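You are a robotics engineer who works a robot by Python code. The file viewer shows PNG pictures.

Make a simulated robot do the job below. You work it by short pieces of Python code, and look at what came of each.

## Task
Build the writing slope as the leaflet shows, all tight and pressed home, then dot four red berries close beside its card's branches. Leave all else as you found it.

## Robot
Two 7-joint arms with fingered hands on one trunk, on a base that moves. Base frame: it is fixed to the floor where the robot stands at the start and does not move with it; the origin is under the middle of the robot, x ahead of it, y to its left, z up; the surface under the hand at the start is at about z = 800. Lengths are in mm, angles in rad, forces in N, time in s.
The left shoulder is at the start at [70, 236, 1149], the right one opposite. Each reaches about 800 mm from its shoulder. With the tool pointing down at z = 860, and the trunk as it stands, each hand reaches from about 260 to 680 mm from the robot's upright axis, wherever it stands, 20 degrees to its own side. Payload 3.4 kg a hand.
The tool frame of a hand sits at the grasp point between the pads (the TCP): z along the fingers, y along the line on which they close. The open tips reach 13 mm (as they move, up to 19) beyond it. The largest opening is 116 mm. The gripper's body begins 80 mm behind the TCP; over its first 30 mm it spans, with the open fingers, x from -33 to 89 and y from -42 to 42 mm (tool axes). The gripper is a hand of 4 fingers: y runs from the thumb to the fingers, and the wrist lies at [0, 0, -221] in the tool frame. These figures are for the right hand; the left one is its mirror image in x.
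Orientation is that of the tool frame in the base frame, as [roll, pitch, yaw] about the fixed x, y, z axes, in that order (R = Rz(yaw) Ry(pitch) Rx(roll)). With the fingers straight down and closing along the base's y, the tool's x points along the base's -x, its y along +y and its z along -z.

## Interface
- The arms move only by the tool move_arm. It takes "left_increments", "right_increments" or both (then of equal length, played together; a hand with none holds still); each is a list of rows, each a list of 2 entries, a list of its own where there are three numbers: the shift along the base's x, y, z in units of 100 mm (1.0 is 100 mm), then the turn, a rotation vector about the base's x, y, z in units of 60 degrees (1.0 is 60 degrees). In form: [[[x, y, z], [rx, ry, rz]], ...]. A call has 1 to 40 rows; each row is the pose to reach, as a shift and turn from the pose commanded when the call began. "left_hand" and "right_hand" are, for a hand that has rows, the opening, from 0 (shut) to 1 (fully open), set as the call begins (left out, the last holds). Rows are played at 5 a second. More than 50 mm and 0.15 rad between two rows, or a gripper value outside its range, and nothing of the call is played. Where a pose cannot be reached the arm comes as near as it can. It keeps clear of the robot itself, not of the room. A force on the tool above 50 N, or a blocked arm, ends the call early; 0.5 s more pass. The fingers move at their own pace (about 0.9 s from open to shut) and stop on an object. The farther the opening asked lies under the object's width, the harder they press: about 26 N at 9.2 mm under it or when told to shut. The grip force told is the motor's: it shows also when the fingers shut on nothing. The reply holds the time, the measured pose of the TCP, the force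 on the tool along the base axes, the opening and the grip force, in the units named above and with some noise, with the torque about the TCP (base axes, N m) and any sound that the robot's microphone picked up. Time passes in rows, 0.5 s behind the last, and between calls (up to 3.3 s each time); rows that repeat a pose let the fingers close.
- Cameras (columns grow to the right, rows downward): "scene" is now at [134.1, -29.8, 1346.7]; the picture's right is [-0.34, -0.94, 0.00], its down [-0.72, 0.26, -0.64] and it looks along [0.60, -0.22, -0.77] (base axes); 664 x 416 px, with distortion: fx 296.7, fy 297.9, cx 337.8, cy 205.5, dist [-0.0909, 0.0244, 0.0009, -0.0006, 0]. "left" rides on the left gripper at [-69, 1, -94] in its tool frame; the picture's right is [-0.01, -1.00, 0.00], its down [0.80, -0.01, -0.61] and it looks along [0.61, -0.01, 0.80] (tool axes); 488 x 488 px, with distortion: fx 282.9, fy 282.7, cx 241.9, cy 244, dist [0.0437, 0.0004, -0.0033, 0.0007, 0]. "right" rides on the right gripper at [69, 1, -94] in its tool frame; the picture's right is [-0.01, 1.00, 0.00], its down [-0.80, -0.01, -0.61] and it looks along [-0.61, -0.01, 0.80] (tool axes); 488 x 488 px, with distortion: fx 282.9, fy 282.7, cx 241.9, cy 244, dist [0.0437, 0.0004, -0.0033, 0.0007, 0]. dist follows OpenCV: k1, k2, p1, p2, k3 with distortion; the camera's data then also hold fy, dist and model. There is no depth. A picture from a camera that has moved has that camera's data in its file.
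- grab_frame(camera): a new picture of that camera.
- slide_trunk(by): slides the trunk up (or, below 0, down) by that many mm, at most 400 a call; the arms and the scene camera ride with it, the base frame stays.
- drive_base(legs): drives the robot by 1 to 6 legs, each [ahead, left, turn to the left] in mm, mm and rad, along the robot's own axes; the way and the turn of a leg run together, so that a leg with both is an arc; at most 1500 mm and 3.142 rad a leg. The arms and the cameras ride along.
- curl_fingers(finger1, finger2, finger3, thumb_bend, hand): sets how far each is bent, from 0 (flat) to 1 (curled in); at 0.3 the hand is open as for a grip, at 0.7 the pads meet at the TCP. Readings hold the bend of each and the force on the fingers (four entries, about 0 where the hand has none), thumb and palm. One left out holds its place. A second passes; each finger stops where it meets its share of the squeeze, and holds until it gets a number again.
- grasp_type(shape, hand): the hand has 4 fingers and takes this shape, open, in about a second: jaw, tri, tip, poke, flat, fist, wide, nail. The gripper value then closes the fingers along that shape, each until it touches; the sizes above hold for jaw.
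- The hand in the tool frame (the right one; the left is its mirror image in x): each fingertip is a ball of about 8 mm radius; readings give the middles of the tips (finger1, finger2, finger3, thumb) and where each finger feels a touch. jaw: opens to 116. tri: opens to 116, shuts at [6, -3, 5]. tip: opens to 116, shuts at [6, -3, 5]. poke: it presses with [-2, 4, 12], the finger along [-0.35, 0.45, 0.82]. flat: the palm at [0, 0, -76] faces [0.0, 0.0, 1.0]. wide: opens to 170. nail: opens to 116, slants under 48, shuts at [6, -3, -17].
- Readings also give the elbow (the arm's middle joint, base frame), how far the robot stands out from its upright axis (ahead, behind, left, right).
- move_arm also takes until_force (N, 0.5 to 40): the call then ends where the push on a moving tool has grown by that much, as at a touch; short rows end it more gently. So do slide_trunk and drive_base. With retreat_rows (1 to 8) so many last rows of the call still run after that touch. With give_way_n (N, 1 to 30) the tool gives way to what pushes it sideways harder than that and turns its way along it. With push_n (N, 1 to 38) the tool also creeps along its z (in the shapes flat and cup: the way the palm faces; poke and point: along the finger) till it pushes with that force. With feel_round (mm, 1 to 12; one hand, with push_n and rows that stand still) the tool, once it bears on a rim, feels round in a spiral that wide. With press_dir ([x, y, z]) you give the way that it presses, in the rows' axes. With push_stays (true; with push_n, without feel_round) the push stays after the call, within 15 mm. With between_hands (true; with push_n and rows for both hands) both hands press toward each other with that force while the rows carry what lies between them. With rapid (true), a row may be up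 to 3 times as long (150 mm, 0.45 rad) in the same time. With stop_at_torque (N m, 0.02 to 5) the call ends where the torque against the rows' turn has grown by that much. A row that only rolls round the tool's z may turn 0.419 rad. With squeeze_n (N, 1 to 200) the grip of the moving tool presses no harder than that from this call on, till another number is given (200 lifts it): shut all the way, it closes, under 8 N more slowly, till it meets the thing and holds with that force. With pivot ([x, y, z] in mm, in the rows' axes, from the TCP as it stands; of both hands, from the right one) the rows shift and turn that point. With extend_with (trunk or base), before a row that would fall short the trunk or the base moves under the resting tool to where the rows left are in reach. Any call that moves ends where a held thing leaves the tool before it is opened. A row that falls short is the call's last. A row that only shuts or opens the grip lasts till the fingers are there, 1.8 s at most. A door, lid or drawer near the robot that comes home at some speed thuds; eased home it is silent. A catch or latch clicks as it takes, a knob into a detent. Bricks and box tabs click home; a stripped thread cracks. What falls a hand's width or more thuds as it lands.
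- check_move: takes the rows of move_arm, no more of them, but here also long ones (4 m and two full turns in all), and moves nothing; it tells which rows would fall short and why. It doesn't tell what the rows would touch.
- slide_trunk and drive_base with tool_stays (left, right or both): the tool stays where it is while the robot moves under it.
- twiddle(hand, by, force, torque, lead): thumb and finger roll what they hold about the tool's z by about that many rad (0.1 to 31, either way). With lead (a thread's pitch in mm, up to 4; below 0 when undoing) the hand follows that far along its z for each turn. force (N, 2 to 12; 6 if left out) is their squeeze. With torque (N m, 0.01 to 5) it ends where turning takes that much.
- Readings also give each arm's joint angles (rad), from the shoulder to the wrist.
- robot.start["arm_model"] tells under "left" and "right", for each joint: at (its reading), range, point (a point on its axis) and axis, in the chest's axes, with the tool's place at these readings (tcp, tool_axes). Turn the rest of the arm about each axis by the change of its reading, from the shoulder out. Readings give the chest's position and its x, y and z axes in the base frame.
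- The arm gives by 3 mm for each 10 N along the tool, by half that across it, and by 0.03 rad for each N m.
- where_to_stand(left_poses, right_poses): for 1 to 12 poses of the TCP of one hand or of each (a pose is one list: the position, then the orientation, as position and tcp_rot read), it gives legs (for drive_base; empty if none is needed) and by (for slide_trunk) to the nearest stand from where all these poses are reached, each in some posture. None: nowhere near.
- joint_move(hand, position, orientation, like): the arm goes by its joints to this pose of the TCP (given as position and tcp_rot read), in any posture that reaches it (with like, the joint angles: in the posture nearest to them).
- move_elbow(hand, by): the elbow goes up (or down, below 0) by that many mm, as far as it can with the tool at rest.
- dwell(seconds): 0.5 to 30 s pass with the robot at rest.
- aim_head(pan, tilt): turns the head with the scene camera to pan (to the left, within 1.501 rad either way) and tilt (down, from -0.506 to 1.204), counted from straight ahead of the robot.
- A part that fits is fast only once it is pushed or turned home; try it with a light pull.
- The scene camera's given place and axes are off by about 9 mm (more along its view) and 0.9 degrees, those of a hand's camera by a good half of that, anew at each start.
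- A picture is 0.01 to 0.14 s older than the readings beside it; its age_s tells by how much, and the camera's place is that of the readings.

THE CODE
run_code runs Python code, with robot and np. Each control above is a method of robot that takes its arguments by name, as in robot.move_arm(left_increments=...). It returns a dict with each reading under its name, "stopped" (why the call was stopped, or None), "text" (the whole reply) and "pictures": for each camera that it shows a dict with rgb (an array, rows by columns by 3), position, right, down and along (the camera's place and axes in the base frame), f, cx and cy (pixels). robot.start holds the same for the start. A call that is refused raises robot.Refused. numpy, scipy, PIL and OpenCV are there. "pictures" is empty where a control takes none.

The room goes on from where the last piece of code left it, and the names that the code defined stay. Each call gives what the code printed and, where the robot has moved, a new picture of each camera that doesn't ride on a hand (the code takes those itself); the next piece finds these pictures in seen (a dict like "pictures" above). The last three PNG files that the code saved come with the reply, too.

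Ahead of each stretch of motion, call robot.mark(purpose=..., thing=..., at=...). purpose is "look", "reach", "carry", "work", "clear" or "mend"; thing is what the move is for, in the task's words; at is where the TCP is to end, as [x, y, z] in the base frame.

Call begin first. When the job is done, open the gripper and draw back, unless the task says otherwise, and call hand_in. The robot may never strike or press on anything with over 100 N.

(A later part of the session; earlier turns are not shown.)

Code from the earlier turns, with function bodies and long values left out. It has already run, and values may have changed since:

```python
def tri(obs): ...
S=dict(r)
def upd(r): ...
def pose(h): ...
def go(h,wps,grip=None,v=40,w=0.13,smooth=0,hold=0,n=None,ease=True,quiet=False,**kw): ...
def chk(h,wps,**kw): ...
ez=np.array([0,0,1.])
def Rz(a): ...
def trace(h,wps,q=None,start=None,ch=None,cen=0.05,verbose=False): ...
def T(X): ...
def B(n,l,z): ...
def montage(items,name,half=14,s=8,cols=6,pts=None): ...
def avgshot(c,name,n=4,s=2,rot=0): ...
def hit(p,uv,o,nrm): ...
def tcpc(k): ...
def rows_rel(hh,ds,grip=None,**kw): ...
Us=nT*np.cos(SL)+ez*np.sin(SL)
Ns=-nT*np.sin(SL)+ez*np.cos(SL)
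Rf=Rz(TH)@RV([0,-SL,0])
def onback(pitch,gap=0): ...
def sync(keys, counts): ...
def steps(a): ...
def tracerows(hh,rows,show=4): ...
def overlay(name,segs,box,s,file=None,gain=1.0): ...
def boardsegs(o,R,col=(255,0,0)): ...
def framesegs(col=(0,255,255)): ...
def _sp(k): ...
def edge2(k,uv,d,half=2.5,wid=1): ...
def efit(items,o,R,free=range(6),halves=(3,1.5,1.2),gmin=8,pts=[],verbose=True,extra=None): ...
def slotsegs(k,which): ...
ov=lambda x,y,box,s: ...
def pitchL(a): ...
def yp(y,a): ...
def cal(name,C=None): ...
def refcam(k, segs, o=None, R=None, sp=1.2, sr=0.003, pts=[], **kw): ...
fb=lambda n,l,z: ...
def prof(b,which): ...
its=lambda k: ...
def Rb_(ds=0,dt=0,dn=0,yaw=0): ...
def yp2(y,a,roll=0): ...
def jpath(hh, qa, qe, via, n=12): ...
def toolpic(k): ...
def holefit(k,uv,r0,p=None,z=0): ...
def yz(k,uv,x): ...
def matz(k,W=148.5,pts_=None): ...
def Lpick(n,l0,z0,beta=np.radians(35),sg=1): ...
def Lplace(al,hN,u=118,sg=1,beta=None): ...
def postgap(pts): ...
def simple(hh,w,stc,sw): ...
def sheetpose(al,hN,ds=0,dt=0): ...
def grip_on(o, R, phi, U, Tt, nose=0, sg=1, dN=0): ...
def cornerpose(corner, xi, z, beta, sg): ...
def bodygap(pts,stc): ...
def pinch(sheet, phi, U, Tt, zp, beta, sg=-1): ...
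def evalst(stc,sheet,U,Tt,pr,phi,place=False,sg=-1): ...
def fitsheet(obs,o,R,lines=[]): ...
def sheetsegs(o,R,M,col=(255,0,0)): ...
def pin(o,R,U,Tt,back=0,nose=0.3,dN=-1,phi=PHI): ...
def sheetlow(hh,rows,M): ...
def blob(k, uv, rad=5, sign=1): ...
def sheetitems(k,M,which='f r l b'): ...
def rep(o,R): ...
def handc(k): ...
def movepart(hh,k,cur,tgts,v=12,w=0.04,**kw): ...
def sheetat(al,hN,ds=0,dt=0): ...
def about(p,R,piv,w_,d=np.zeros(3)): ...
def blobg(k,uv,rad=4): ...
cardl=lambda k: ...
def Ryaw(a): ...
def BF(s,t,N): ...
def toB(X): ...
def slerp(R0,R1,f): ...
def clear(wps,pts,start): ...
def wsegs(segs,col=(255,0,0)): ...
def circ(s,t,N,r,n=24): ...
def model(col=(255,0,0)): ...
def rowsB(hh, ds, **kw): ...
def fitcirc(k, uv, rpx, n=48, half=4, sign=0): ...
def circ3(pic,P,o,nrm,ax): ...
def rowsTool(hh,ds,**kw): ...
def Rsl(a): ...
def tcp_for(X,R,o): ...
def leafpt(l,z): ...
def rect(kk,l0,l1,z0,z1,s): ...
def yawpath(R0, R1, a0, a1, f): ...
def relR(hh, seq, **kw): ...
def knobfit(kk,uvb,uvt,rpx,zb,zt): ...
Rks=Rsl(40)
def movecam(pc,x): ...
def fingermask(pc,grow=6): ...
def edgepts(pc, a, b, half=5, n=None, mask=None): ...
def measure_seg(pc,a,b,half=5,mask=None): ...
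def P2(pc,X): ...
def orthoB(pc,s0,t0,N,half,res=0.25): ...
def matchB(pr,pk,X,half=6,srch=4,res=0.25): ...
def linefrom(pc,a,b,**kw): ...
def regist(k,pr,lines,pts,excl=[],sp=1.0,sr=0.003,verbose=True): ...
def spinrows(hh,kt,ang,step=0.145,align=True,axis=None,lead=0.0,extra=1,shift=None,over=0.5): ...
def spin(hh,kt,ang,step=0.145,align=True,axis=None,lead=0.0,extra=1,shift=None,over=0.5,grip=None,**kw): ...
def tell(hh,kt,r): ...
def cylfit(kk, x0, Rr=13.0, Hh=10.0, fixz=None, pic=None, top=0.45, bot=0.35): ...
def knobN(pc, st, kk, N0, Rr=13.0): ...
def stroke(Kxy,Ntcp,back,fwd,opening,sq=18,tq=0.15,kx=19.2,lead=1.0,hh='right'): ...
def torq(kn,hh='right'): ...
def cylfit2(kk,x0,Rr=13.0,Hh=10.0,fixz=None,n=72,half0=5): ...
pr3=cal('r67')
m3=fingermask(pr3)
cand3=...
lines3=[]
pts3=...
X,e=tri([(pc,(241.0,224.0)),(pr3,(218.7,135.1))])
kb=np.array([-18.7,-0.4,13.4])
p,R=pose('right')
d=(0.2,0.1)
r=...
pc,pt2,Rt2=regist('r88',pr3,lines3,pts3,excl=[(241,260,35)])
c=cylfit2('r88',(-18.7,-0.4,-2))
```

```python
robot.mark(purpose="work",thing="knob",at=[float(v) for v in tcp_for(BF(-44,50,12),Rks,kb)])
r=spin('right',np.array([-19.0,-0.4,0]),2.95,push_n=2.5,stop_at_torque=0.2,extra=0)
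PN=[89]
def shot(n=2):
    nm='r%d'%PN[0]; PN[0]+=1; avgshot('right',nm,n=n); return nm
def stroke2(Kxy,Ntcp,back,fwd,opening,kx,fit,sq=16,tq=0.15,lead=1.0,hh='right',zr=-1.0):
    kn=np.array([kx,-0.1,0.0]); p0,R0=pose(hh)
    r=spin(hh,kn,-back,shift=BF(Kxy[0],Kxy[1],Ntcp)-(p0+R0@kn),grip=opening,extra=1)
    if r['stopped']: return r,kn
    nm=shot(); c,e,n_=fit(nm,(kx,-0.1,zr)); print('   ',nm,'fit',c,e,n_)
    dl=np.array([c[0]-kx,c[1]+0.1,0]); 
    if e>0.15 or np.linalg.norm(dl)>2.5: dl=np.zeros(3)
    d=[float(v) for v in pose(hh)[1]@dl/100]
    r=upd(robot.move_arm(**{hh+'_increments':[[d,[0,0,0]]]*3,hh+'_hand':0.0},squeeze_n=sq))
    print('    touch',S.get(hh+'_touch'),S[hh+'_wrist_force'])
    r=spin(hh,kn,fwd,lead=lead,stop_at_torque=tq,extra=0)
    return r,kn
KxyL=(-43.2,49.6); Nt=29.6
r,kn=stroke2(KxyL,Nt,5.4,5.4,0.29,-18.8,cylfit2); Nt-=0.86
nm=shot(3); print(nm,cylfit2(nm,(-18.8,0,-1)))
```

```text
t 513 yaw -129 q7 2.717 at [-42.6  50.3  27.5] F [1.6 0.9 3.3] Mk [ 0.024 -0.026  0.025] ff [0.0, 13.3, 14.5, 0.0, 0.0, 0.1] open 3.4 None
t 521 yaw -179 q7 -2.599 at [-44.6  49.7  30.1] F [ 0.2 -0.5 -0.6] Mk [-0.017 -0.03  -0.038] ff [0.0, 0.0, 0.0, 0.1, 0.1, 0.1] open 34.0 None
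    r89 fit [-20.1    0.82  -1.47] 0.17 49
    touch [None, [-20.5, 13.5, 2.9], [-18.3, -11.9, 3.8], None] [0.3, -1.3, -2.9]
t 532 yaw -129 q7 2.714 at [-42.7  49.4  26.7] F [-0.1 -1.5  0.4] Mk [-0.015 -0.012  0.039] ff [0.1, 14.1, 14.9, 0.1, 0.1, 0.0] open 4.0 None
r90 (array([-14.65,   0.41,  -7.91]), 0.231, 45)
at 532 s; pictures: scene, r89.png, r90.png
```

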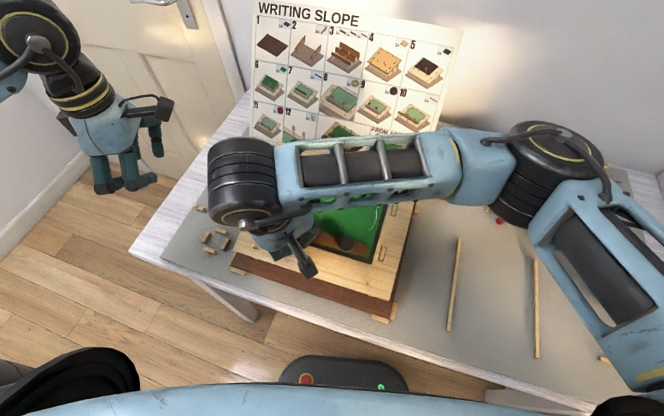

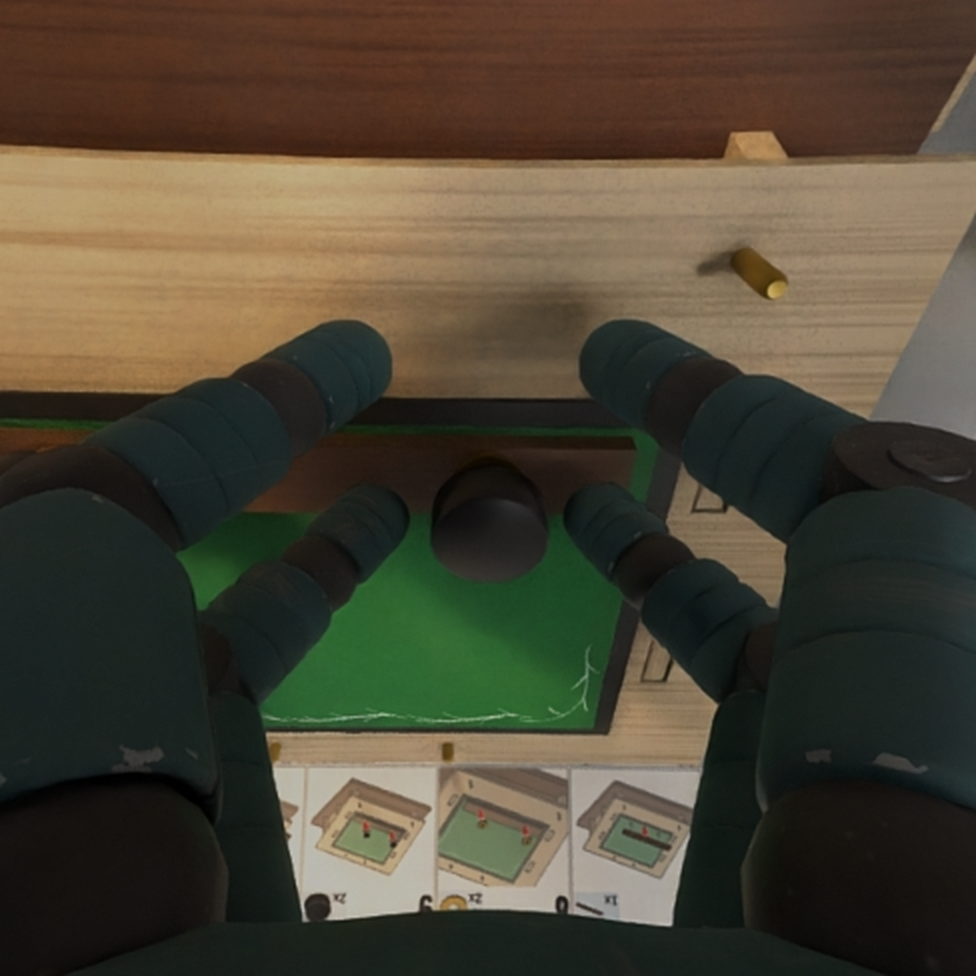

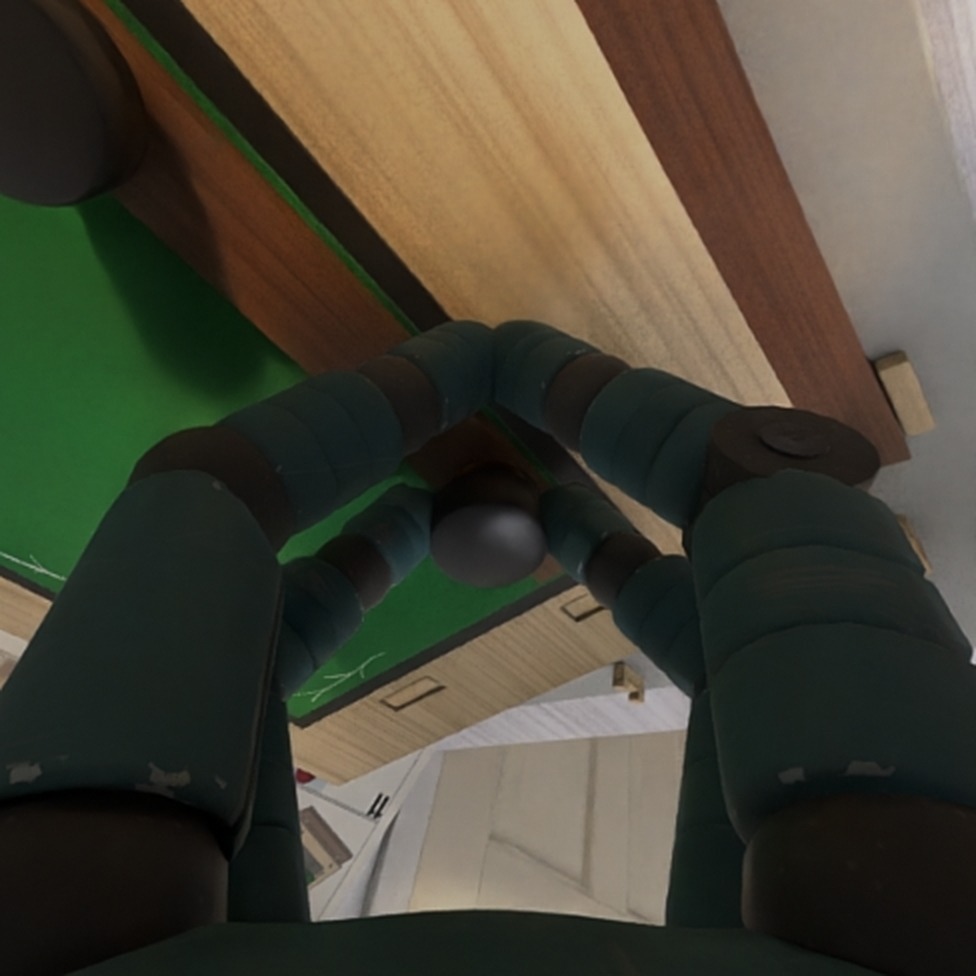

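```python
KxyL=(-43.5,49.5)
for i in range(4):
    r=stroke(KxyL,Nt,5.4,5.4,0.29,sq=18,kx=-18.9); Nt-=0.8
    if r['stopped']: break
nm=shot(3); print(nm)
```

```text
t 541 yaw -180 q7 -2.594 at [-43.5  49.5  29.1] F [-0.4  0.3 -0.2] Mk [-0.018 -0.019  0.02 ] ff [0.0, 0.1, 0.1, 0.0, 0.0, 0.0] open 34.0 None
   touch [None, [-19.6, 13.1, 2.9], [-17.8, -11.2, 3.9], None] [-0.6, 0.4, -2.5]
t 555 yaw -129 q7 2.735 at [-43.7  48.8  26.8] F [ 2.1  0.4 -3.7] Mk [-0.026 -0.068  0.026] ff [0.0, 15.9, 17.1, 0.0, 0.1, 0.0] open 7.1 None
t 563 yaw -180 q7 -2.594 at [-44.5  51.1  32.2] F [-0.7 -0.6 -0.6] Mk [-0.005 -0.022  0.002] ff [0.0, 0.2, 0.1, 0.1, 0.0, 0.0] open 31.9 None
   touch [None, [-18.4, 12.7, 4.1], [-18.6, -14.2, 3.8], None] [-0.7, 0.6, -0.9]
t 574 yaw -129 q7 2.724 at [-43.5  50.5  28.4] F [-2.9 -0.8  0.7] Mk [-0.033  0.037  0.015] ff [0.1, 17.4, 16.2, 0.0, 0.1, 0.0] open 2.9 None
t 582 yaw -180 q7 -2.595 at [-44.7  49.3  29.4] F [-0.   0.2 -0.9] Mk [-0.002 -0.027 -0.002] ff [0.0, 0.1, 0.0, 0.1, 0.0, 0.0] open 32.3 None
   touch [None, [-17.8, 12.3, 3.4], [-18.5, -11.7, 2.7], None] [0.3, -0.2, -2.9]
t 596 yaw -129 q7 2.73 at [-43.8  49.1  26.5] F [-0.7 -0.3 -2.6] Mk [ 0.017  0.044 -0.031] ff [0.0, 16.1, 17.3, 0.0, 0.1, 0.0] open 8.5 None
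t 604 yaw -179 q7 -2.595 at [-43.5  49.9  27.9] F [-0.2 -0.4 -0.7] Mk [ 0.022 -0.005  0.043] ff [0.0, 0.0, 0.0, 0.1, 0.0, 0.1] open 33.9 None
   touch [None, [-18.2, 13.2, 3.7], [-19.2, -13.2, 2.2], None] [0.8, -0.7, -3.9]
t 612 yaw 8 q7 0.274 at [-44.6  50.2  25.4] F [ 2.5  0.4 -1.8] Mk [ 0.015 -0.027  0.088] ff [0.0, 16.1, 16.2, 0.0, 0.0, 0.0] open 4.1 stopped in row 23 (right hand): the torque grew by the amount asked; the commanded pose is now the measured one
r91
at 612 s; pictures: scene, r91.png
```

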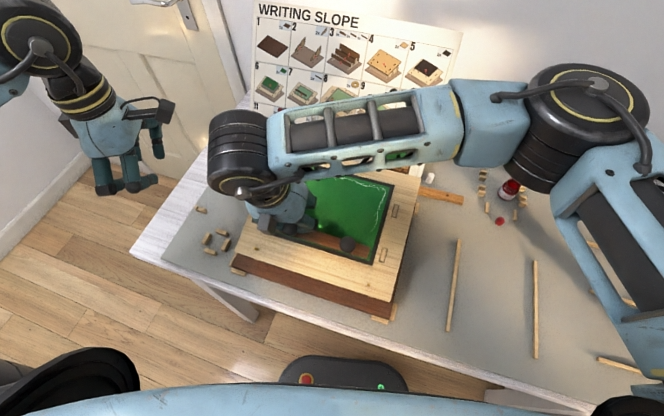

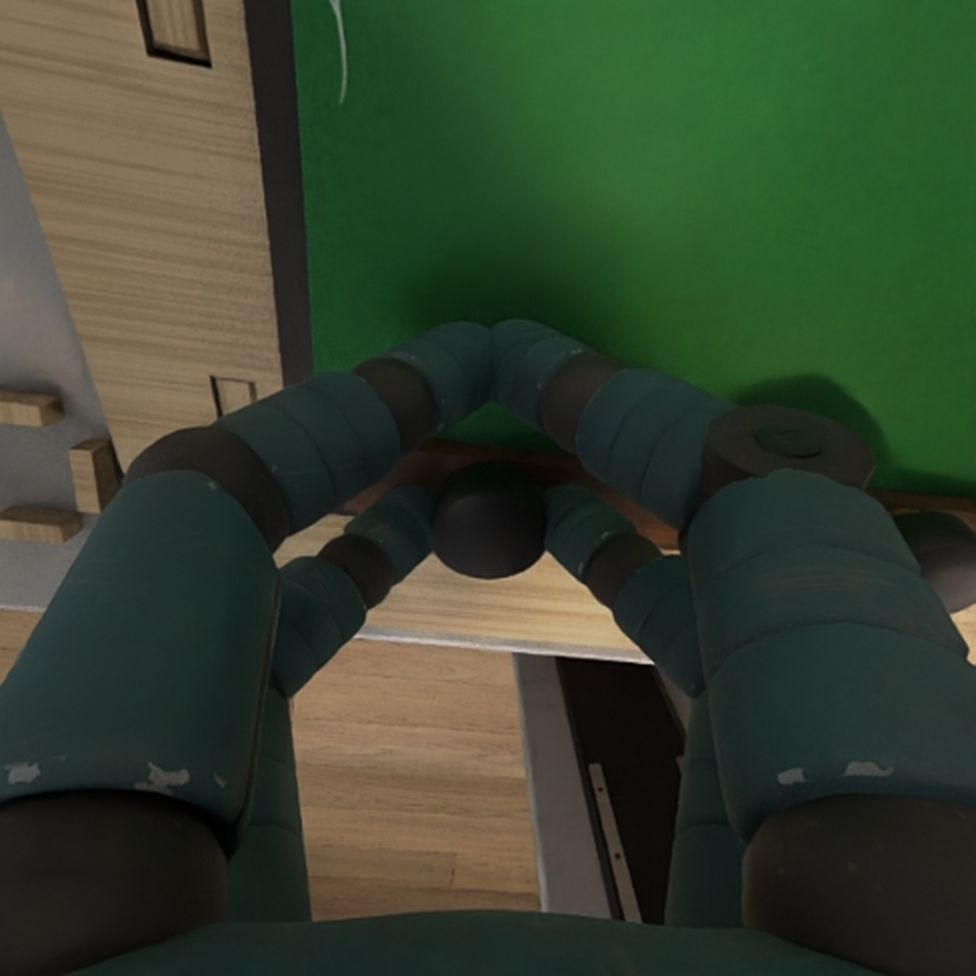

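```python
kn=np.array([-18.9,0.3,0.0])
r=spin('right',kn,1.0,step=0.065,extra=2,lead=1.0,stop_at_torque=0.28,squeeze_n=26,grip=0.0)
print(torq(kn),S.get('right_touch'))
```

```text
t 616 yaw -25 q7 0.874 at [-42.7  48.6  24.7] F [ 1.9 -0.4 -0.6] Mk [ 0.023 -0.047  0.323] ff [0.1, 25.8, 26.6, 0.0, 0.1, 0.1] open 4.4 stopped in row 12 (right hand): the torque grew by the amount asked; the commanded pose is now the measured one
0.32277773742939597 [None, [-19.2, 12.3, 2.6], [-18.3, -11.9, 4.6], None]
at 616 s; pictures: scene
```

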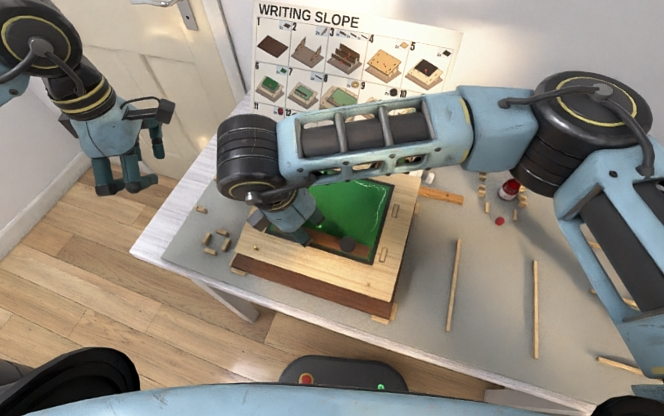

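```python
Rld=Ryaw(-90); Rlp=Rsl(-90)
pl=B(613.5,74,850)
p0,R0=pose('right')
w1=[(p0+Ns*35,R0),(B(480,170,975),slerp(R0,Rld,0.5)),(B(600,70,935),Rld),(pl,Rld)]
w2=[(B(613.5,74,823),Rld),(B(608,76,960),Rld),(B(420,150,950),slerp(Rld,Rlp,0.8)),(BF(-94.5,-96,45),Rlp),(BF(-94.5,-96,13),Rlp)]
print(chk('right',w1)['text'][:40])
try:
    c=chk('right',w1+w2)
except Exception as e: print(e)
trace('right',w1+w2,verbose=True)
```

```text
13 rows: every row is in reach
right fingertips at the last pose, as now bent (base frame): [[579.0, 189.0, 845.0], [560.0, 224.0, 846.0], [592.0, 231.0, 846.0], [587.0, 191.0, 847.0]]
every row is in reach
right fingertips a
26 rows: every row is in reach
right fingertips at the last pose, as now bent (base frame): [[305.0, 242.0, 870.0], [286.0, 277.0, 868.0], [318.0, 284.0, 877.0], [313.0, 244.0, 874.0]]
[ 1.671 -0.077 -1.666  1.703 -1.725  1.563  0.882] 0.0 [ 437.237  138.758 1172.855]
[ 1.747  0.001 -1.666  1.775 -1.639  1.55   0.948] 0.0 [ 446.934  119.793 1193.745]
[ 1.795  0.128 -1.685  1.863 -1.577  1.525  1.026] 0.0 [ 461.327   87.876 1206.679]
[ 1.836  0.258 -1.703  1.936 -1.524  1.508  1.086] 0.0 [ 471.922   53.578 1216.296]
[ 1.869  0.389 -1.719  1.994 -1.479  1.5    1.129] 0.0 [ 478.555   17.685 1222.352]
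[ 1.895  0.518 -1.733  2.033 -1.442  1.502  1.157] 0.0 [ 481.169  -18.257 1224.571]
[ 1.877  0.6   -1.765  1.997 -1.447  1.488  1.161] 0.0 [ 482.933  -39.906 1216.55 ]
[ 1.851  0.67  -1.784  1.943 -1.452  1.48   1.16 ] 0.0 [ 483.398  -58.323 1207.295]
[ 1.819  0.727 -1.791  1.873 -1.455  1.475  1.157] 0.0 [ 483.028  -73.104 1197.684]
[ 1.783  0.77  -1.789  1.786 -1.453  1.472  1.152] 0.0 [ 482.366  -83.965 1188.303]
[ 1.725  0.781 -1.789  1.715 -1.476  1.445  1.145] 0.0 [ 483.522  -85.848 1175.646]
[ 1.638  0.756 -1.798  1.67  -1.537  1.385  1.134] 0.0 [ 486.283  -78.767 1157.307]
[ 1.55   0.727 -1.8    1.614 -1.596  1.327  1.12 ] 0.0 [ 487.665  -71.014 1137.766]
[ 1.532  0.731 -1.776  1.617 -1.61   1.34   1.122] 0.0 [ 487.351  -71.931 1134.471]
[ 1.588  0.752 -1.732  1.654 -1.569  1.419  1.13 ] 0.0 [ 486.744  -77.16  1148.242]
[ 1.653  0.762 -1.698  1.673 -1.517  1.493  1.134] 0.0 [ 485.78   -79.952 1163.27 ]
[ 1.726  0.762 -1.675  1.674 -1.457  1.56   1.134] 0.0 [ 484.238  -80.623 1179.701]
[ 1.75   0.785 -1.688  1.845 -1.481  1.534  1.28 ] 0.0 [ 482.259  -87.129 1183.86 ]
[ 1.771  0.784 -1.7    1.999 -1.513  1.511  1.435] 0.0 [ 481.695  -87.074 1187.964]
[ 1.793  0.754 -1.71   2.131 -1.545  1.497  1.597] 0.0 [ 482.547  -79.497 1193.279]
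[ 1.817  0.692 -1.721  2.239 -1.572  1.489  1.768] 0.0 [ 484.076  -63.44  1200.615]
[ 1.847  0.596 -1.729  2.323 -1.59   1.484  1.948] 0.0 [ 484.466  -37.964 1210.703]
[ 1.853  0.466 -1.759  2.363 -1.63   1.464  2.118] 0.0 [ 482.874   -2.841 1215.322]
[ 1.845  0.313 -1.795  2.369 -1.678  1.446  2.282] 0.0 [ 476.267   38.484 1215.41 ]
[ 1.809  0.207 -1.855  2.348 -1.755  1.426  2.38 ] 0.0 [ 470.159   66.995 1205.311]
[ 1.777  0.204 -1.902  2.33  -1.814  1.407  2.379] 0.0 [ 471.698   68.351 1195.35 ]
at 616 s; pictures: scene
```

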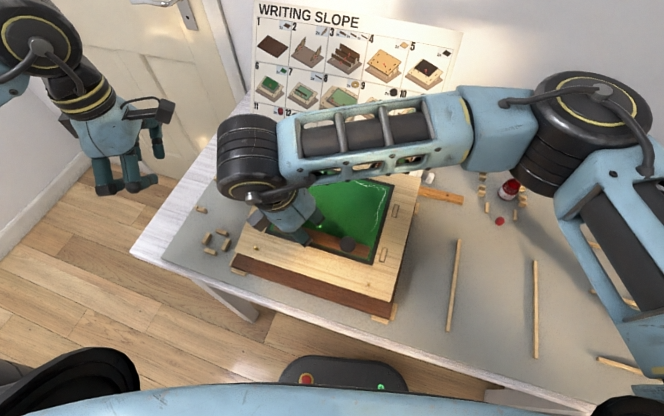

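```python
robot.mark(purpose="clear",thing="knob",at=[float(v) for v in pose('right')[0]+Ns*32])
r=rowsB('right',[(0,0,0),(0,0,1),(0,0,10),(0,0,30)],grip=0.28)
nm=shot(2); print(nm)
robot.mark(purpose="reach",thing="ledge",at=[float(v) for v in B(613.5,74,823)])
p0,R0=pose('right')
r=go('right',[(B(480,170,970),slerp(R0,Rld,0.55)),(B(600,70,930),Rld),(pl,Rld)],v=45,w=0.14,smooth=1,hold=1)
nm=shot(4); print(nm)
```

```text
right p [329.3, 407.7, 935.6] rot [-3.025, -0.237, -0.237] F [-0.4, 0.5, -0.1] M [-0.04, -0.02, 0.0] open 32.2 grip 0.0 
   ff [0.1, 0.0, 0.1, 0.1, 0.0, 0.0] q [1.627, -0.082, -1.604, 1.71, -1.761, 1.637, 0.892] elb [435.8, 140.1, 1159.7]
  > right joints allow a turn about the tool's z of: [2.269, -3.84]
   T [412.3 323.5 935.6] F(T) [-0.3  0.6 -0.1] M(T) [-0.04 -0.01  0.  ]
r92
right p [581.3, 210.3, 848.0] rot [3.14, -0.004, -1.345] F [0.5, -0.3, -0.2] M [-0.01, -0.04, 0.03] open 32.2 grip 0.0 
   ff [0.1, 0.0, 0.1, 0.0, 0.0, 0.1] q [1.377, 0.744, -1.552, 1.63, -1.723, 1.47, 1.122] elb [485.5, -77.7, 1108.9]
  > right joints allow a turn about the tool's z of: [1.92, -4.014]
r93
at 621 s; pictures: scene, r92.png, r93.png
```

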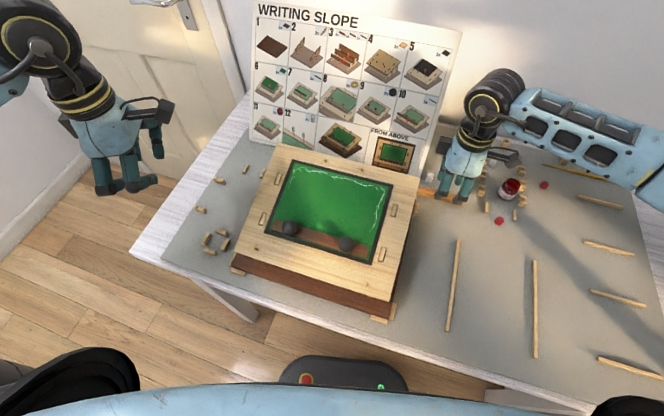

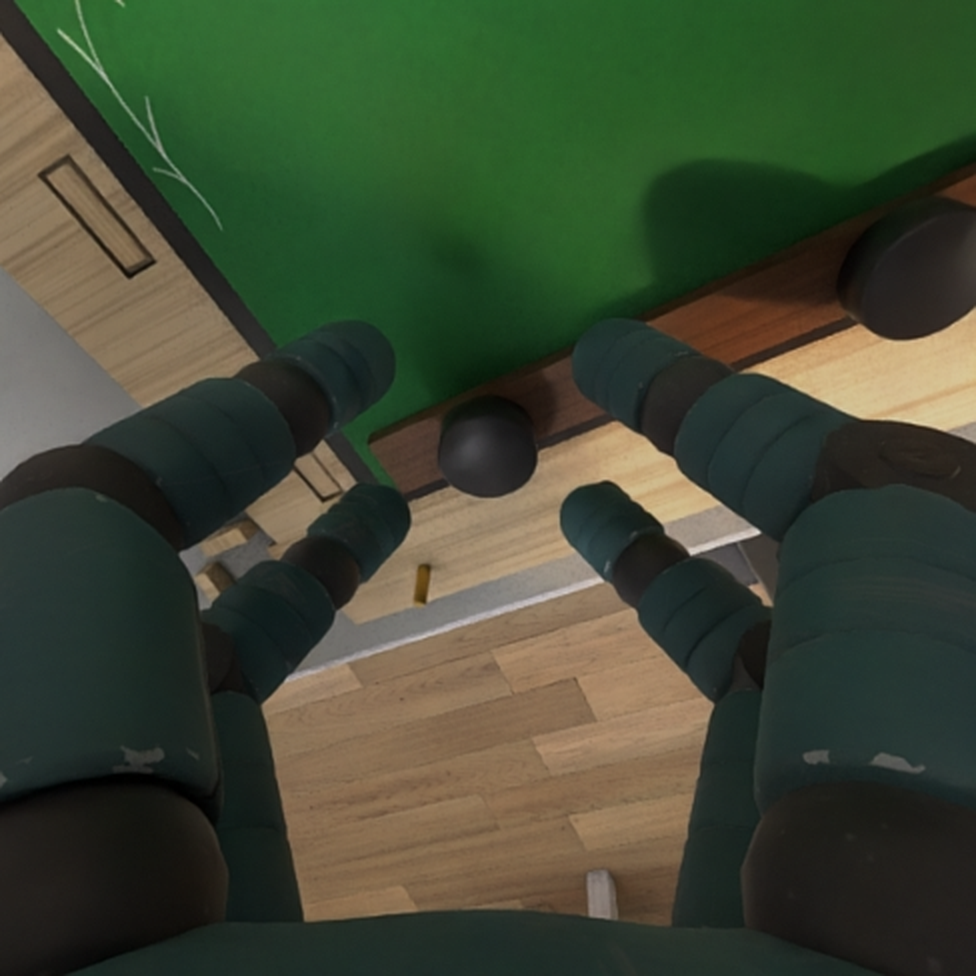

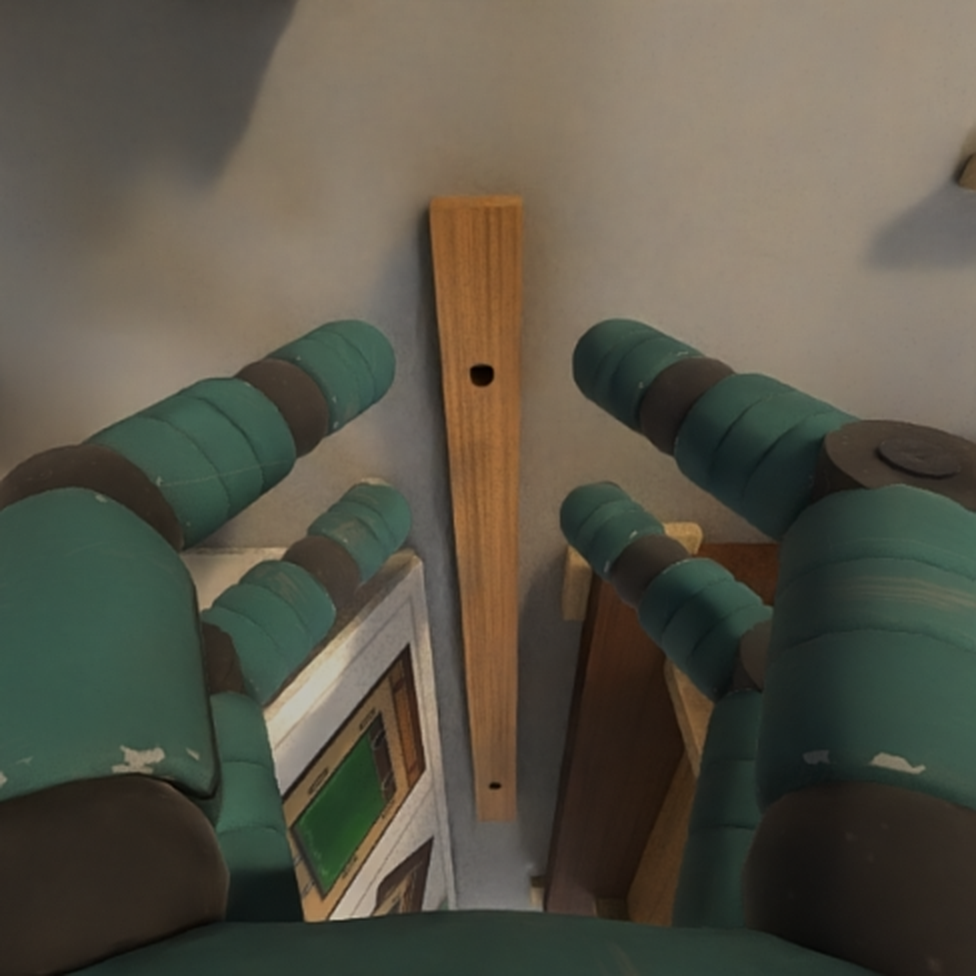

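```python
pc=cal('r93'); tp=toolpic('r93')
u1=blob('r93',(240.5,187.3),rad=8,sign=-1); u2=blob('r93',(247,392.5),rad=4,sign=-1); print(u1,u2)
for z in (817,819,821,823):
    a=T(hit(pc,u1,B(0,0,z),ez)); b=T(hit(pc,u2,B(0,0,z),ez))
    e=[T(hit(pc,uv,B(0,0,z),ez)) for uv in [(215.3,104),(261.3,102.5),(238.5,410),(257,410)]]
    print(z,a.round(1),b.round(1),np.linalg.norm(a-b).round(1),np.round(e,1)[:,:2].tolist())
print(T(tcpc('r93')[0]),T(pose('right')[0]))
overlay('r93',[],(205,85,275,205),9,'c1.png',gain=1.5)
```

```text
[240.522 187.047] [247.086 392.421]
817 [614.7  71.1 817. ] [611.3 274.5 817. ] 203.4 [[624.2, 35.8], [606.1, 35.4], [619.7, 309.9], [601.6, 310.1]]
819 [614.7  70.2 819. ] [611.3 270.2 819. ] 200.1 [[624.0, 35.4], [606.3, 35.0], [619.6, 305.0], [601.8, 305.2]]
821 [614.7  69.2 821. ] [611.4 265.9 821. ] 196.8 [[623.8, 35.0], [606.4, 34.6], [619.5, 300.1], [602.0, 300.3]]
823 [614.6  68.2 823. ] [611.4 261.6 823. ] 193.4 [[623.6, 34.6], [606.5, 34.2], [619.4, 295.3], [602.2, 295.4]]
[614.051  74.617 847.555] [613.642  74.694 848.   ]
at 621 s; pictures: c1.png
```

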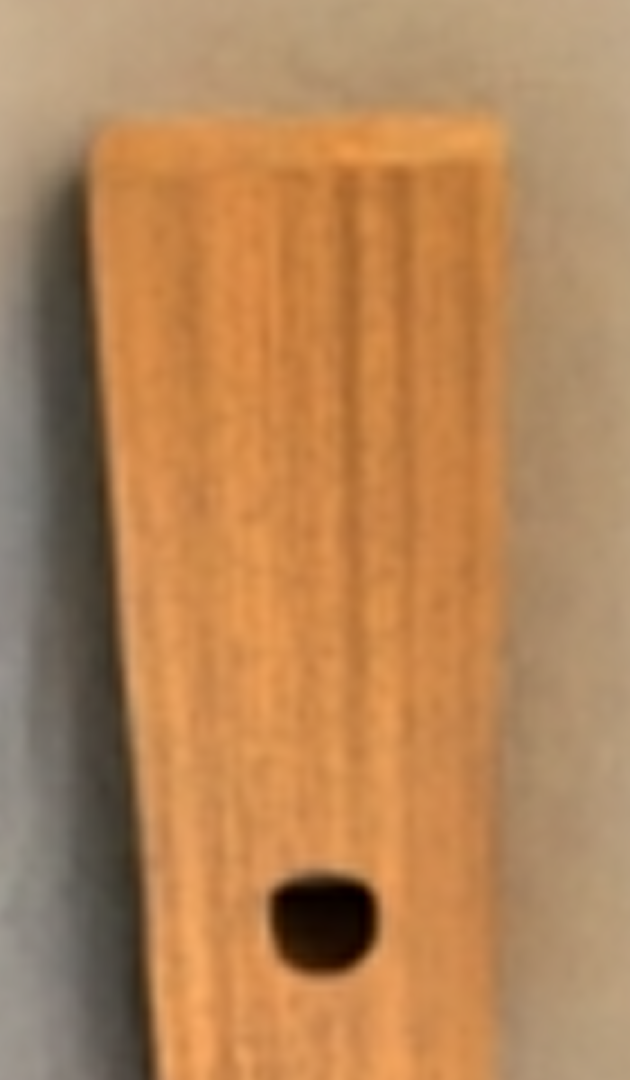

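```python
w1=np.array([0,0,np.radians(1.0)])
d=(0.6,-0.5)
r=relR('right',[((d[0],d[1],-10),w1),((d[0],d[1],-19),w1),((d[0],d[1],-23.5),w1),((d[0],d[1],-25),w1),((d[0],d[1],-25.3),w1),((d[0],d[1],-25.3),w1)],push_n=5,grip=0.25)
print(S.get('right_touch'))
r=rows_rel('right',[(0,0,0)]*6,grip=0.0,push_n=4,squeeze_n=22)
print(S['right_fingertips'])
nm=shot(2); print(nm)
```

```text
right p [581.1, 209.8, 822.9] rot [-3.14, -0.003, -1.331] F [-0.6, 0.7, 7.5] M [-0.04, 0.15, -0.06] open 29.3 grip 0.1 
   ff [3.5, 3.4, 0.0, 0.0, 0.4, 0.0] q [1.333, 0.73, -1.571, 1.599, -1.756, 1.419, 1.096] elb [484.1, -75.4, 1096.5]
  > right_touch: [[18.3, 23.8, 13.6], [-18.9, 23.9, 14.1], -, [15.0, -24.6, 13.8]]
  > right joints allow a turn about the tool's z of: [1.92, -4.014]
   T [613.3  74.3 822.9] None
[[18.3, 23.8, 13.6], [-18.9, 23.9, 14.1], None, [15.0, -24.6, 13.8]]
right p [580.6, 209.6, 823.3] rot [3.14, -0.003, -1.327] F [-1.9, -1.7, 2.8] M [0.03, 0.06, -0.01] open 12.8 grip 22.2 
   ff [21.5, 22.4, 20.1, 0.0, 20.9, 0.1] q [1.335, 0.731, -1.569, 1.602, -1.754, 1.421, 1.098] elb [482.6, -77.0, 1095.3]
  > left_mean force: [0.06, 0.02, -0.21]
  > right_mean force: [-2.38, -0.49, 5.09]
  > right_touch: [[18.3, 12.1, 4.7], [-17.7, 11.2, 5.3], [-19.1, -7.7, 4.5], [18.4, -6.5, 4.1]]
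  > right joints allow a turn about the tool's z of: [1.92, -4.014]
   T [612.8  74.2 823.3] F(T) [-2.2 -1.2  2.8] M(T) [ 0.04  0.05 -0.01]
[[18.9, 15.6, 5.4], [-18.4, 15.3, 5.4], [-19.2, -12.0, 4.2], [17.9, -10.3, 3.2]]
r94
at 625 s; pictures: scene, r94.png
```

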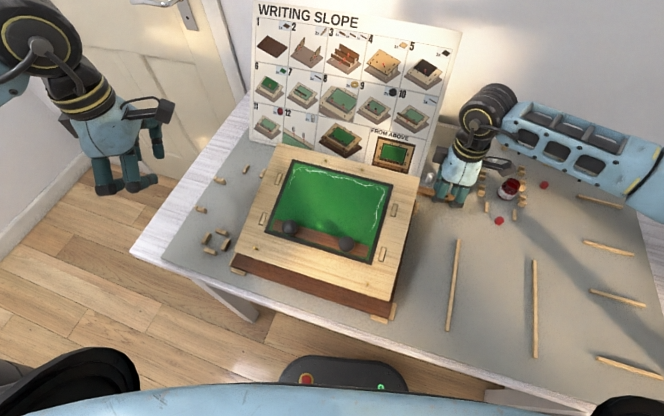

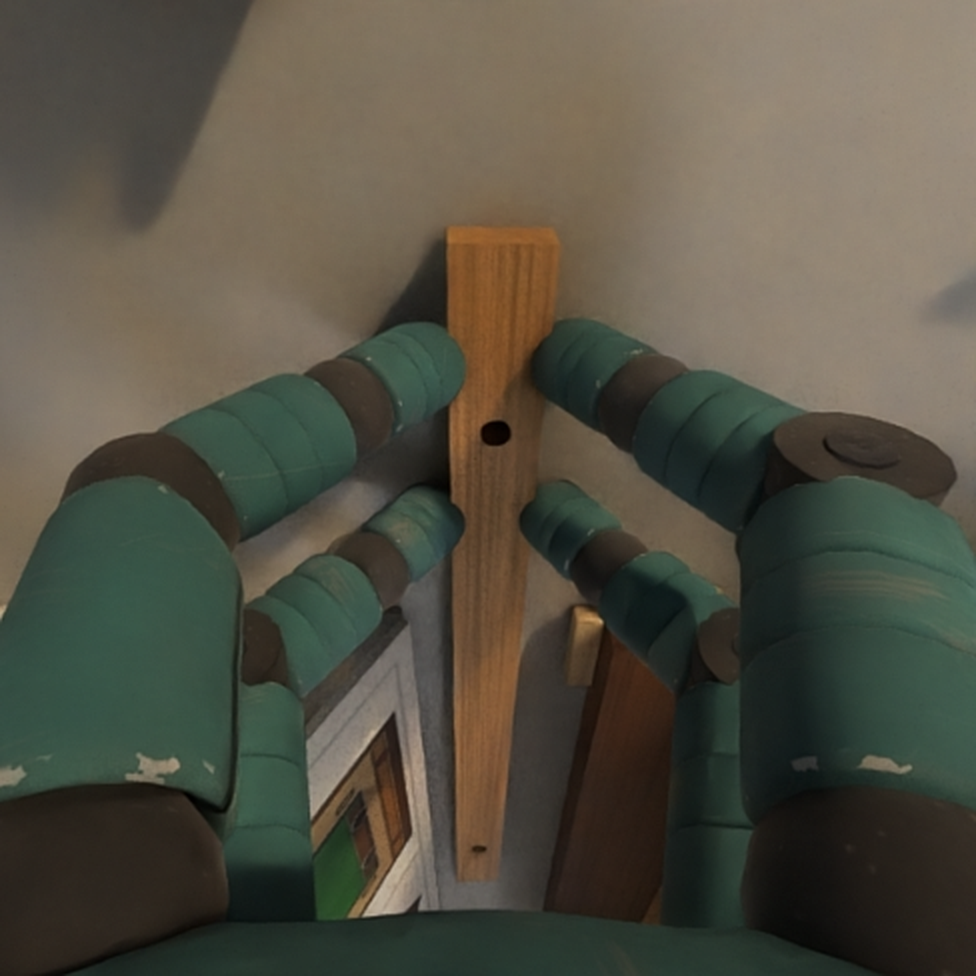

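```python
robot.mark(purpose="carry",thing="ledge",at=[float(v) for v in BF(-94.5,-96,14)])
r=rows_rel('right',[(0,0,3),(0,0,9),(0,0,16),(0,0,22)])
print(S['right_fingertips'])
nm=shot(3); print(nm)
def ledgeholes(nm,u1,u2):
    u1=blob(nm,u1,rad=9,sign=-1); u2=blob(nm,u2,rad=4,sign=-1); return u1,u2
print(ledgeholes('r94',(247.5,216),(239,424)))
```

```text
right p [581.8, 208.8, 844.2] rot [-3.138, -0.002, -1.33] F [-0.4, 0.9, -0.1] M [-0.03, 0.01, 0.0] open 12.8 grip 22.1 
   ff [20.6, 20.6, 20.0, 0.0, 21.3, 0.0] q [1.368, 0.747, -1.548, 1.632, -1.733, 1.464, 1.105] elb [482.2, -79.2, 1103.6]
  > right_touch: [[18.5, 12.1, 4.1], [-18.5, 9.8, 4.7], [-18.8, -7.2, 4.0], [19.0, -6.5, 4.7]]
  > right joints allow a turn about the tool's z of: [1.92, -4.014]
   T [613.8  73.1 844.2] F(T) [-0.2  1.  -0.1] M(T) [-0.03  0.02  0.  ]
[[18.9, 15.6, 5.4], [-18.4, 15.3, 5.4], [-19.2, -12.0, 4.2], [17.9, -10.3, 3.2]]
r95
(array([247.462, 216.219]), array([239.044, 424.166]))
at 626 s; pictures: scene, r95.png
```

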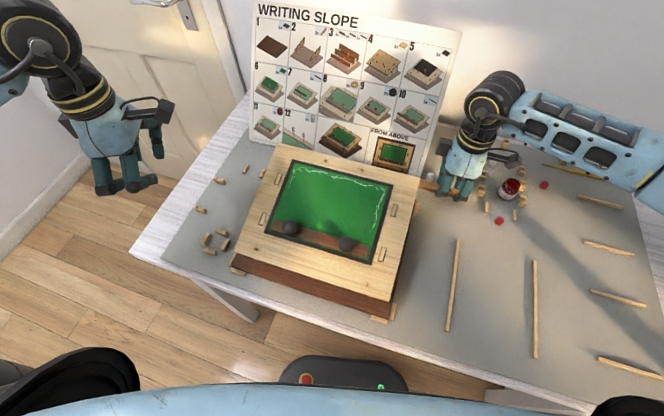

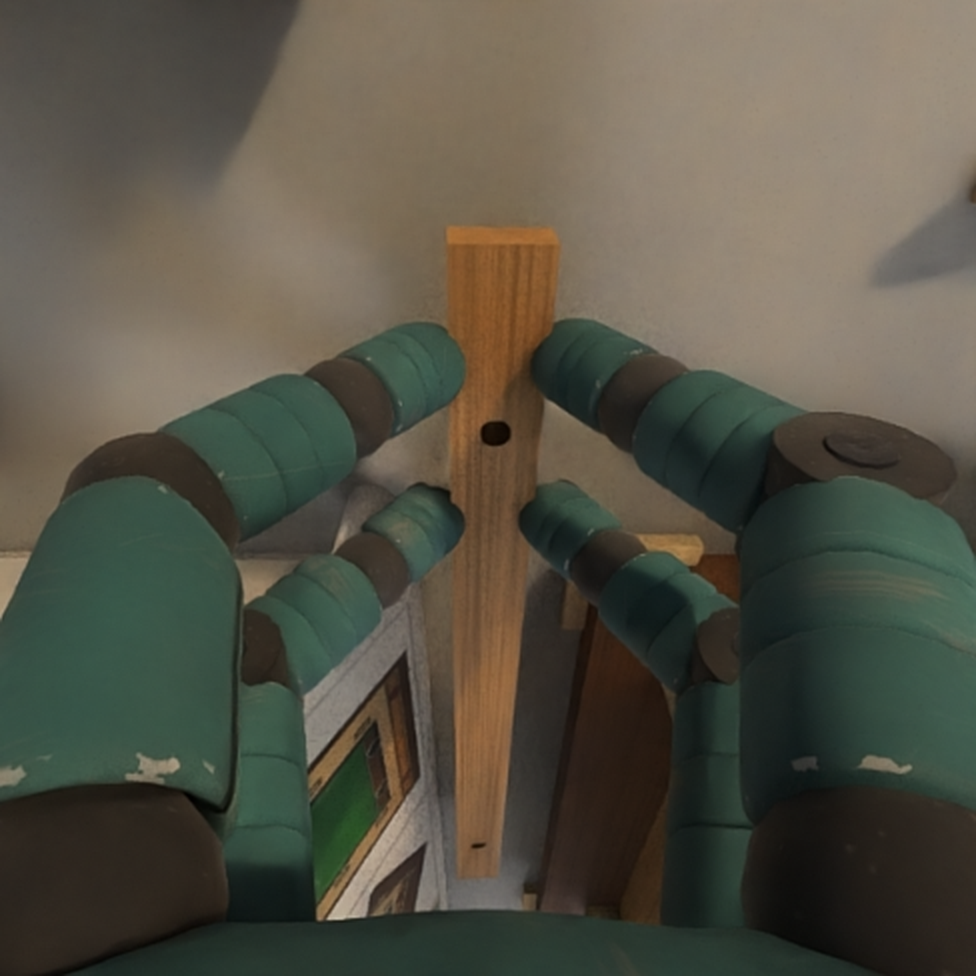

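```python
def ledgefit(nm,u1,u2,z1=4.0):
    tp=toolpic(nm); u1,u2=ledgeholes(nm,u1,u2)
    a=hit(tp,u1,np.array([0,0,z1]),ez)
    best=min((abs(np.linalg.norm(hit(tp,u2,np.array([0,0,z]),ez)-a)-200),z) for z in np.arange(-15,25,0.05))
    return a,hit(tp,u2,np.array([0,0,best[1]]),ez),u1,u2
print(ledgefit('r94',(247.5,216),(239,424),4.3)); print(ledgefit('r95',(247.5,216),(239,422.5),4.3))
montage([('r82',(446,163),'Rtip'),('r83',(407,54),'Rtip'),('r61',(253,294),'Rtip'),('r89',(388,144),'Ltip'),('r67',(62,146),'Ltip'),('r83',(254,346),'Ltip'),('r82',(422,147),'Rb'),('r83',(389,52),'Rb'),('r61',(252.5,276),'Rb'),('r89',(372,130),'Lb'),('r67',(78,135),'Lb'),('r83',(253,331),'Lb')],'c1.png',half=14,s=8,cols=6)
```

```text
(array([3.701, 2.185, 4.3  ]), array([-196.17 ,   -3.978,    3.8  ]), array([247.462, 216.219]), array([239.044, 424.166]))
(array([3.659, 2.149, 4.3  ]), array([-196.229,   -4.294,    5.1  ]), array([247.371, 216.31 ]), array([238.67 , 422.397]))
at 626 s; pictures: c1.png
```

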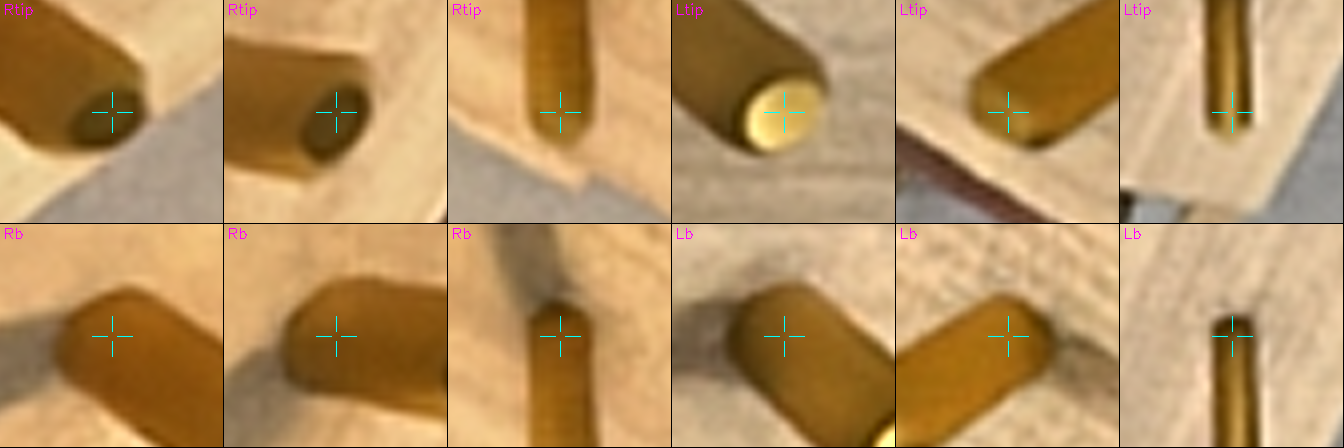

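```python
for lab,obs in {'Rtip':[('r82',(445.5,163.6)),('r83',(406.8,55.3)),('r61',(253.0,295.5))],'Ltip':[('r89',(388,144.5)),('r67',(61.5,146.5)),('r83',(253.5,348.3))],'Rb':[('r82',(422,147)),('r83',(389.3,52)),('r61',(252.4,275.5))],'Lb':[('r89',(371.7,130)),('r67',(77.5,135)),('r83',(253.3,330.5))]}.items():
    X,e=tri([(cal(k_),u) for k_,u in obs]); print(lab,toB(X).round(1),e)
```

```text
Rtip [-94.7 -99.3  18.5] [1.0, 1.2, 0.5]
Ltip [-92.8 101.   18. ] [0.4, 0.7, 1.0]
Rb [-94.4 -99.3   2.7] [0.7, 1.1, 0.5]
Lb [-93.1 101.2   1.2] [0.3, 0.7, 0.9]
at 626 s; pictures: none, as the robot has not moved
```

```python
la,lb,_,_=ledgefit('r95',(247.5,216),(239,422.5),4.3)
def ledgepose(A,Bq,la,lb):
    # tool pose that puts the holes la, lb (tool frame, top face) at board points A, Bq
    u=(lb-la)/np.linalg.norm(lb-la); w=ez-u*(u@ez); w/=np.linalg.norm(w); Mt=np.c_[u,np.cross(w,u),w]
    U=BF(*Bq)-BF(*A); U/=np.linalg.norm(U); W=-Ns-U*(U@-Ns); W/=np.linalg.norm(W); Mw=np.c_[U,np.cross(W,U),W]
    R=Mw@Mt.T; return BF(*A)-R@la,R
ph,Rh=ledgepose((-94.3,-99.5,38),(-93.3,100.5,41),la,lb)
p0,R0=pose('right')
wps=[(B(610,74,900),R0),(B(596,80,955),R0),(B(490,130,965),slerp(R0,Rh,0.35)),(ph+Ns*22+Us*10,Rh),(ph,Rh)]
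lp=[la+(lb-la)*f+np.array([0,y,10]) for f in np.linspace(-0.175,1.175,12) for y in (-9,9)]
print(clear(wps,lp,(p0,R0)))
c=chk('right',wps)
if 'every row' in c['text']:
    r=go('right',wps,v=34,w=0.1,smooth=1,hold=1)
    nm=shot(4); print(nm)
```

```text
[None, None, None, None, None, None, None, None, None, None, None, None, None, None, None, None, None, None, 25, 30, 32, 38, 43, 49, 49, 49, 49, 49, 50, 50, 49, 49, 49, 46, 43, 40, 37, 34, 31, 27]
12 rows: every row is in reach
right fingertips at the last pose, as now bent (base frame): [[292.0, 240.0, 896.0], [283.0, 277.0, 897.0], [308.0, 284.0, 904.0], [317.0, 247.0, 905.0]]
right p [301.5, 261.3, 906.3] rot [-2.882, 0.013, -1.315] F [0.5, 1.1, -0.8] M [-0.07, 0.01, 0.03] open 12.8 grip 21.8 
   ff [20.7, 21.6, 20.4, 0.1, 21.8, 0.1] q [1.494, 0.281, -1.646, 2.372, -1.899, 1.717, 2.281] elb [480.2, 44.4, 1127.5]
  > right_touch: [[19.1, 10.5, 5.3], [-17.8, 9.9, 4.6], [-19.5, -7.7, 4.2], [18.6, -7.0, 4.1]]
  > right joints allow a turn about the tool's z of: [0.873, -5.236]
r96
at 630 s; pictures: scene, r96.png
```

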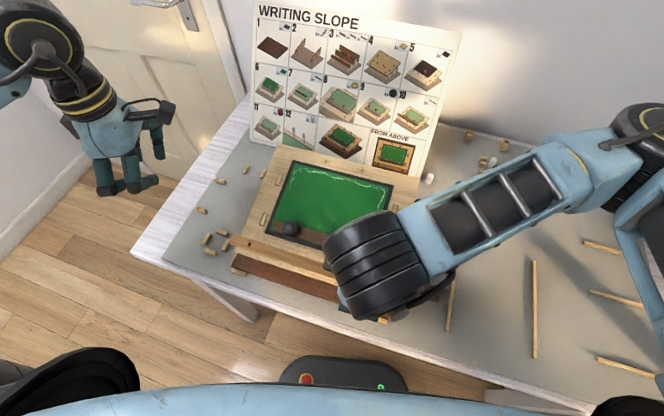

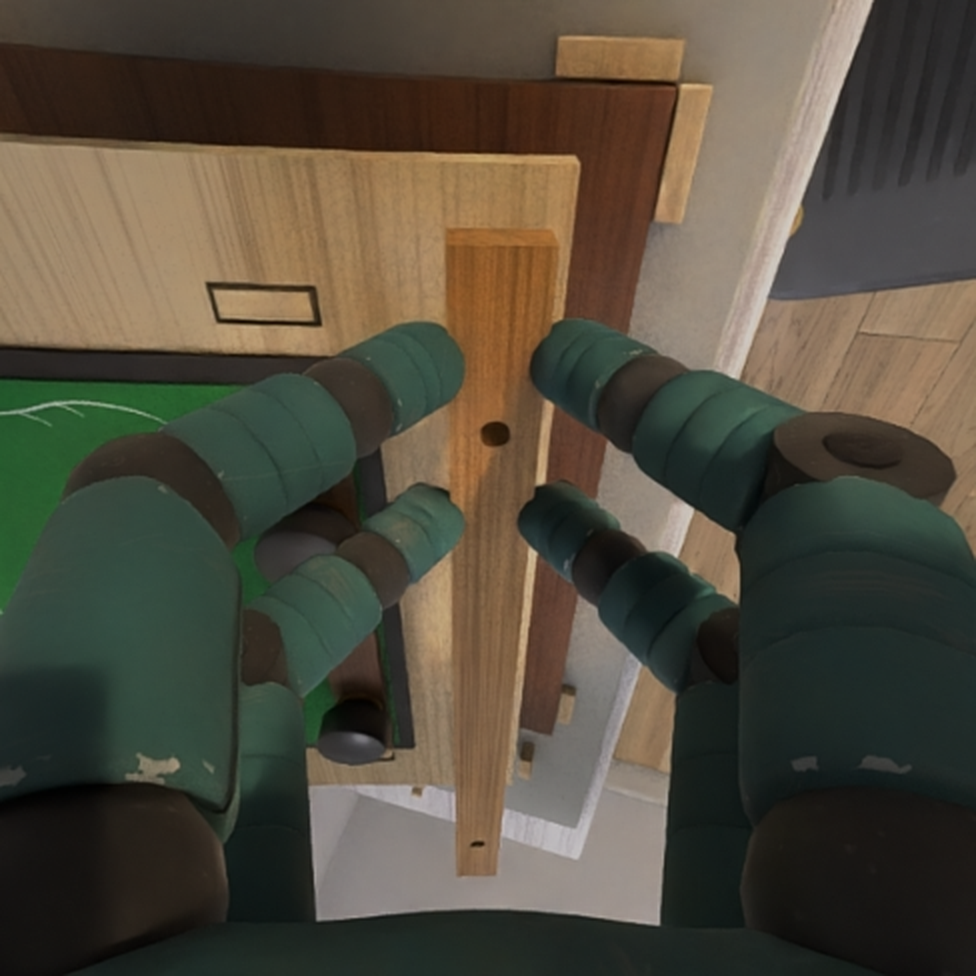

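```python
obsd={
'matFR':[('r61',(287.3,242)),('r82',(371.3,97.3)),('r83',(316.6,36)),('r77',(114.6,112.3)),('r75',(232,-3))][:4],
'matFL':[('r83',(217.5,324.7)),('r67',(106.6,82)),('r96',(207,373.5)),('r87',(149,179)),('r64',(112.7,116))],
'slotFR_fi':[('r96',(160,162.7)),('r82',(371,52)),('r77',(105,141)),('r80',(386.5,127))],
'slotFR_fo':[('r96',(159,142.5)),('r82',(399,22)),('r77',(83,142)),('r80',(413.5,116.5))],
'slotFR_bo':[('r96',(103,141.5)),('r80',(411,40))],
'slotFR_bi':[('r96',(108,160.5)),('r80',(379.5,55.5))],
'brtip':[('r96',(82,211)),('r83',(177,52)),('r61',(349,141.5)),('r82',(217,27)),('r80',(285,34)),('r75',(127,130.5))],
'barFL':[('r83',(211,320.5)),('r67',(140,95.5)),('r64',(151.5,130))],
}
items=[(k_,u,lab[:8]) for lab,o_ in obsd.items() for k_,u in o_]
montage(items,'c1.png',half=10,s=8,cols=8)
```

```text
at 630 s; pictures: c1.png
```

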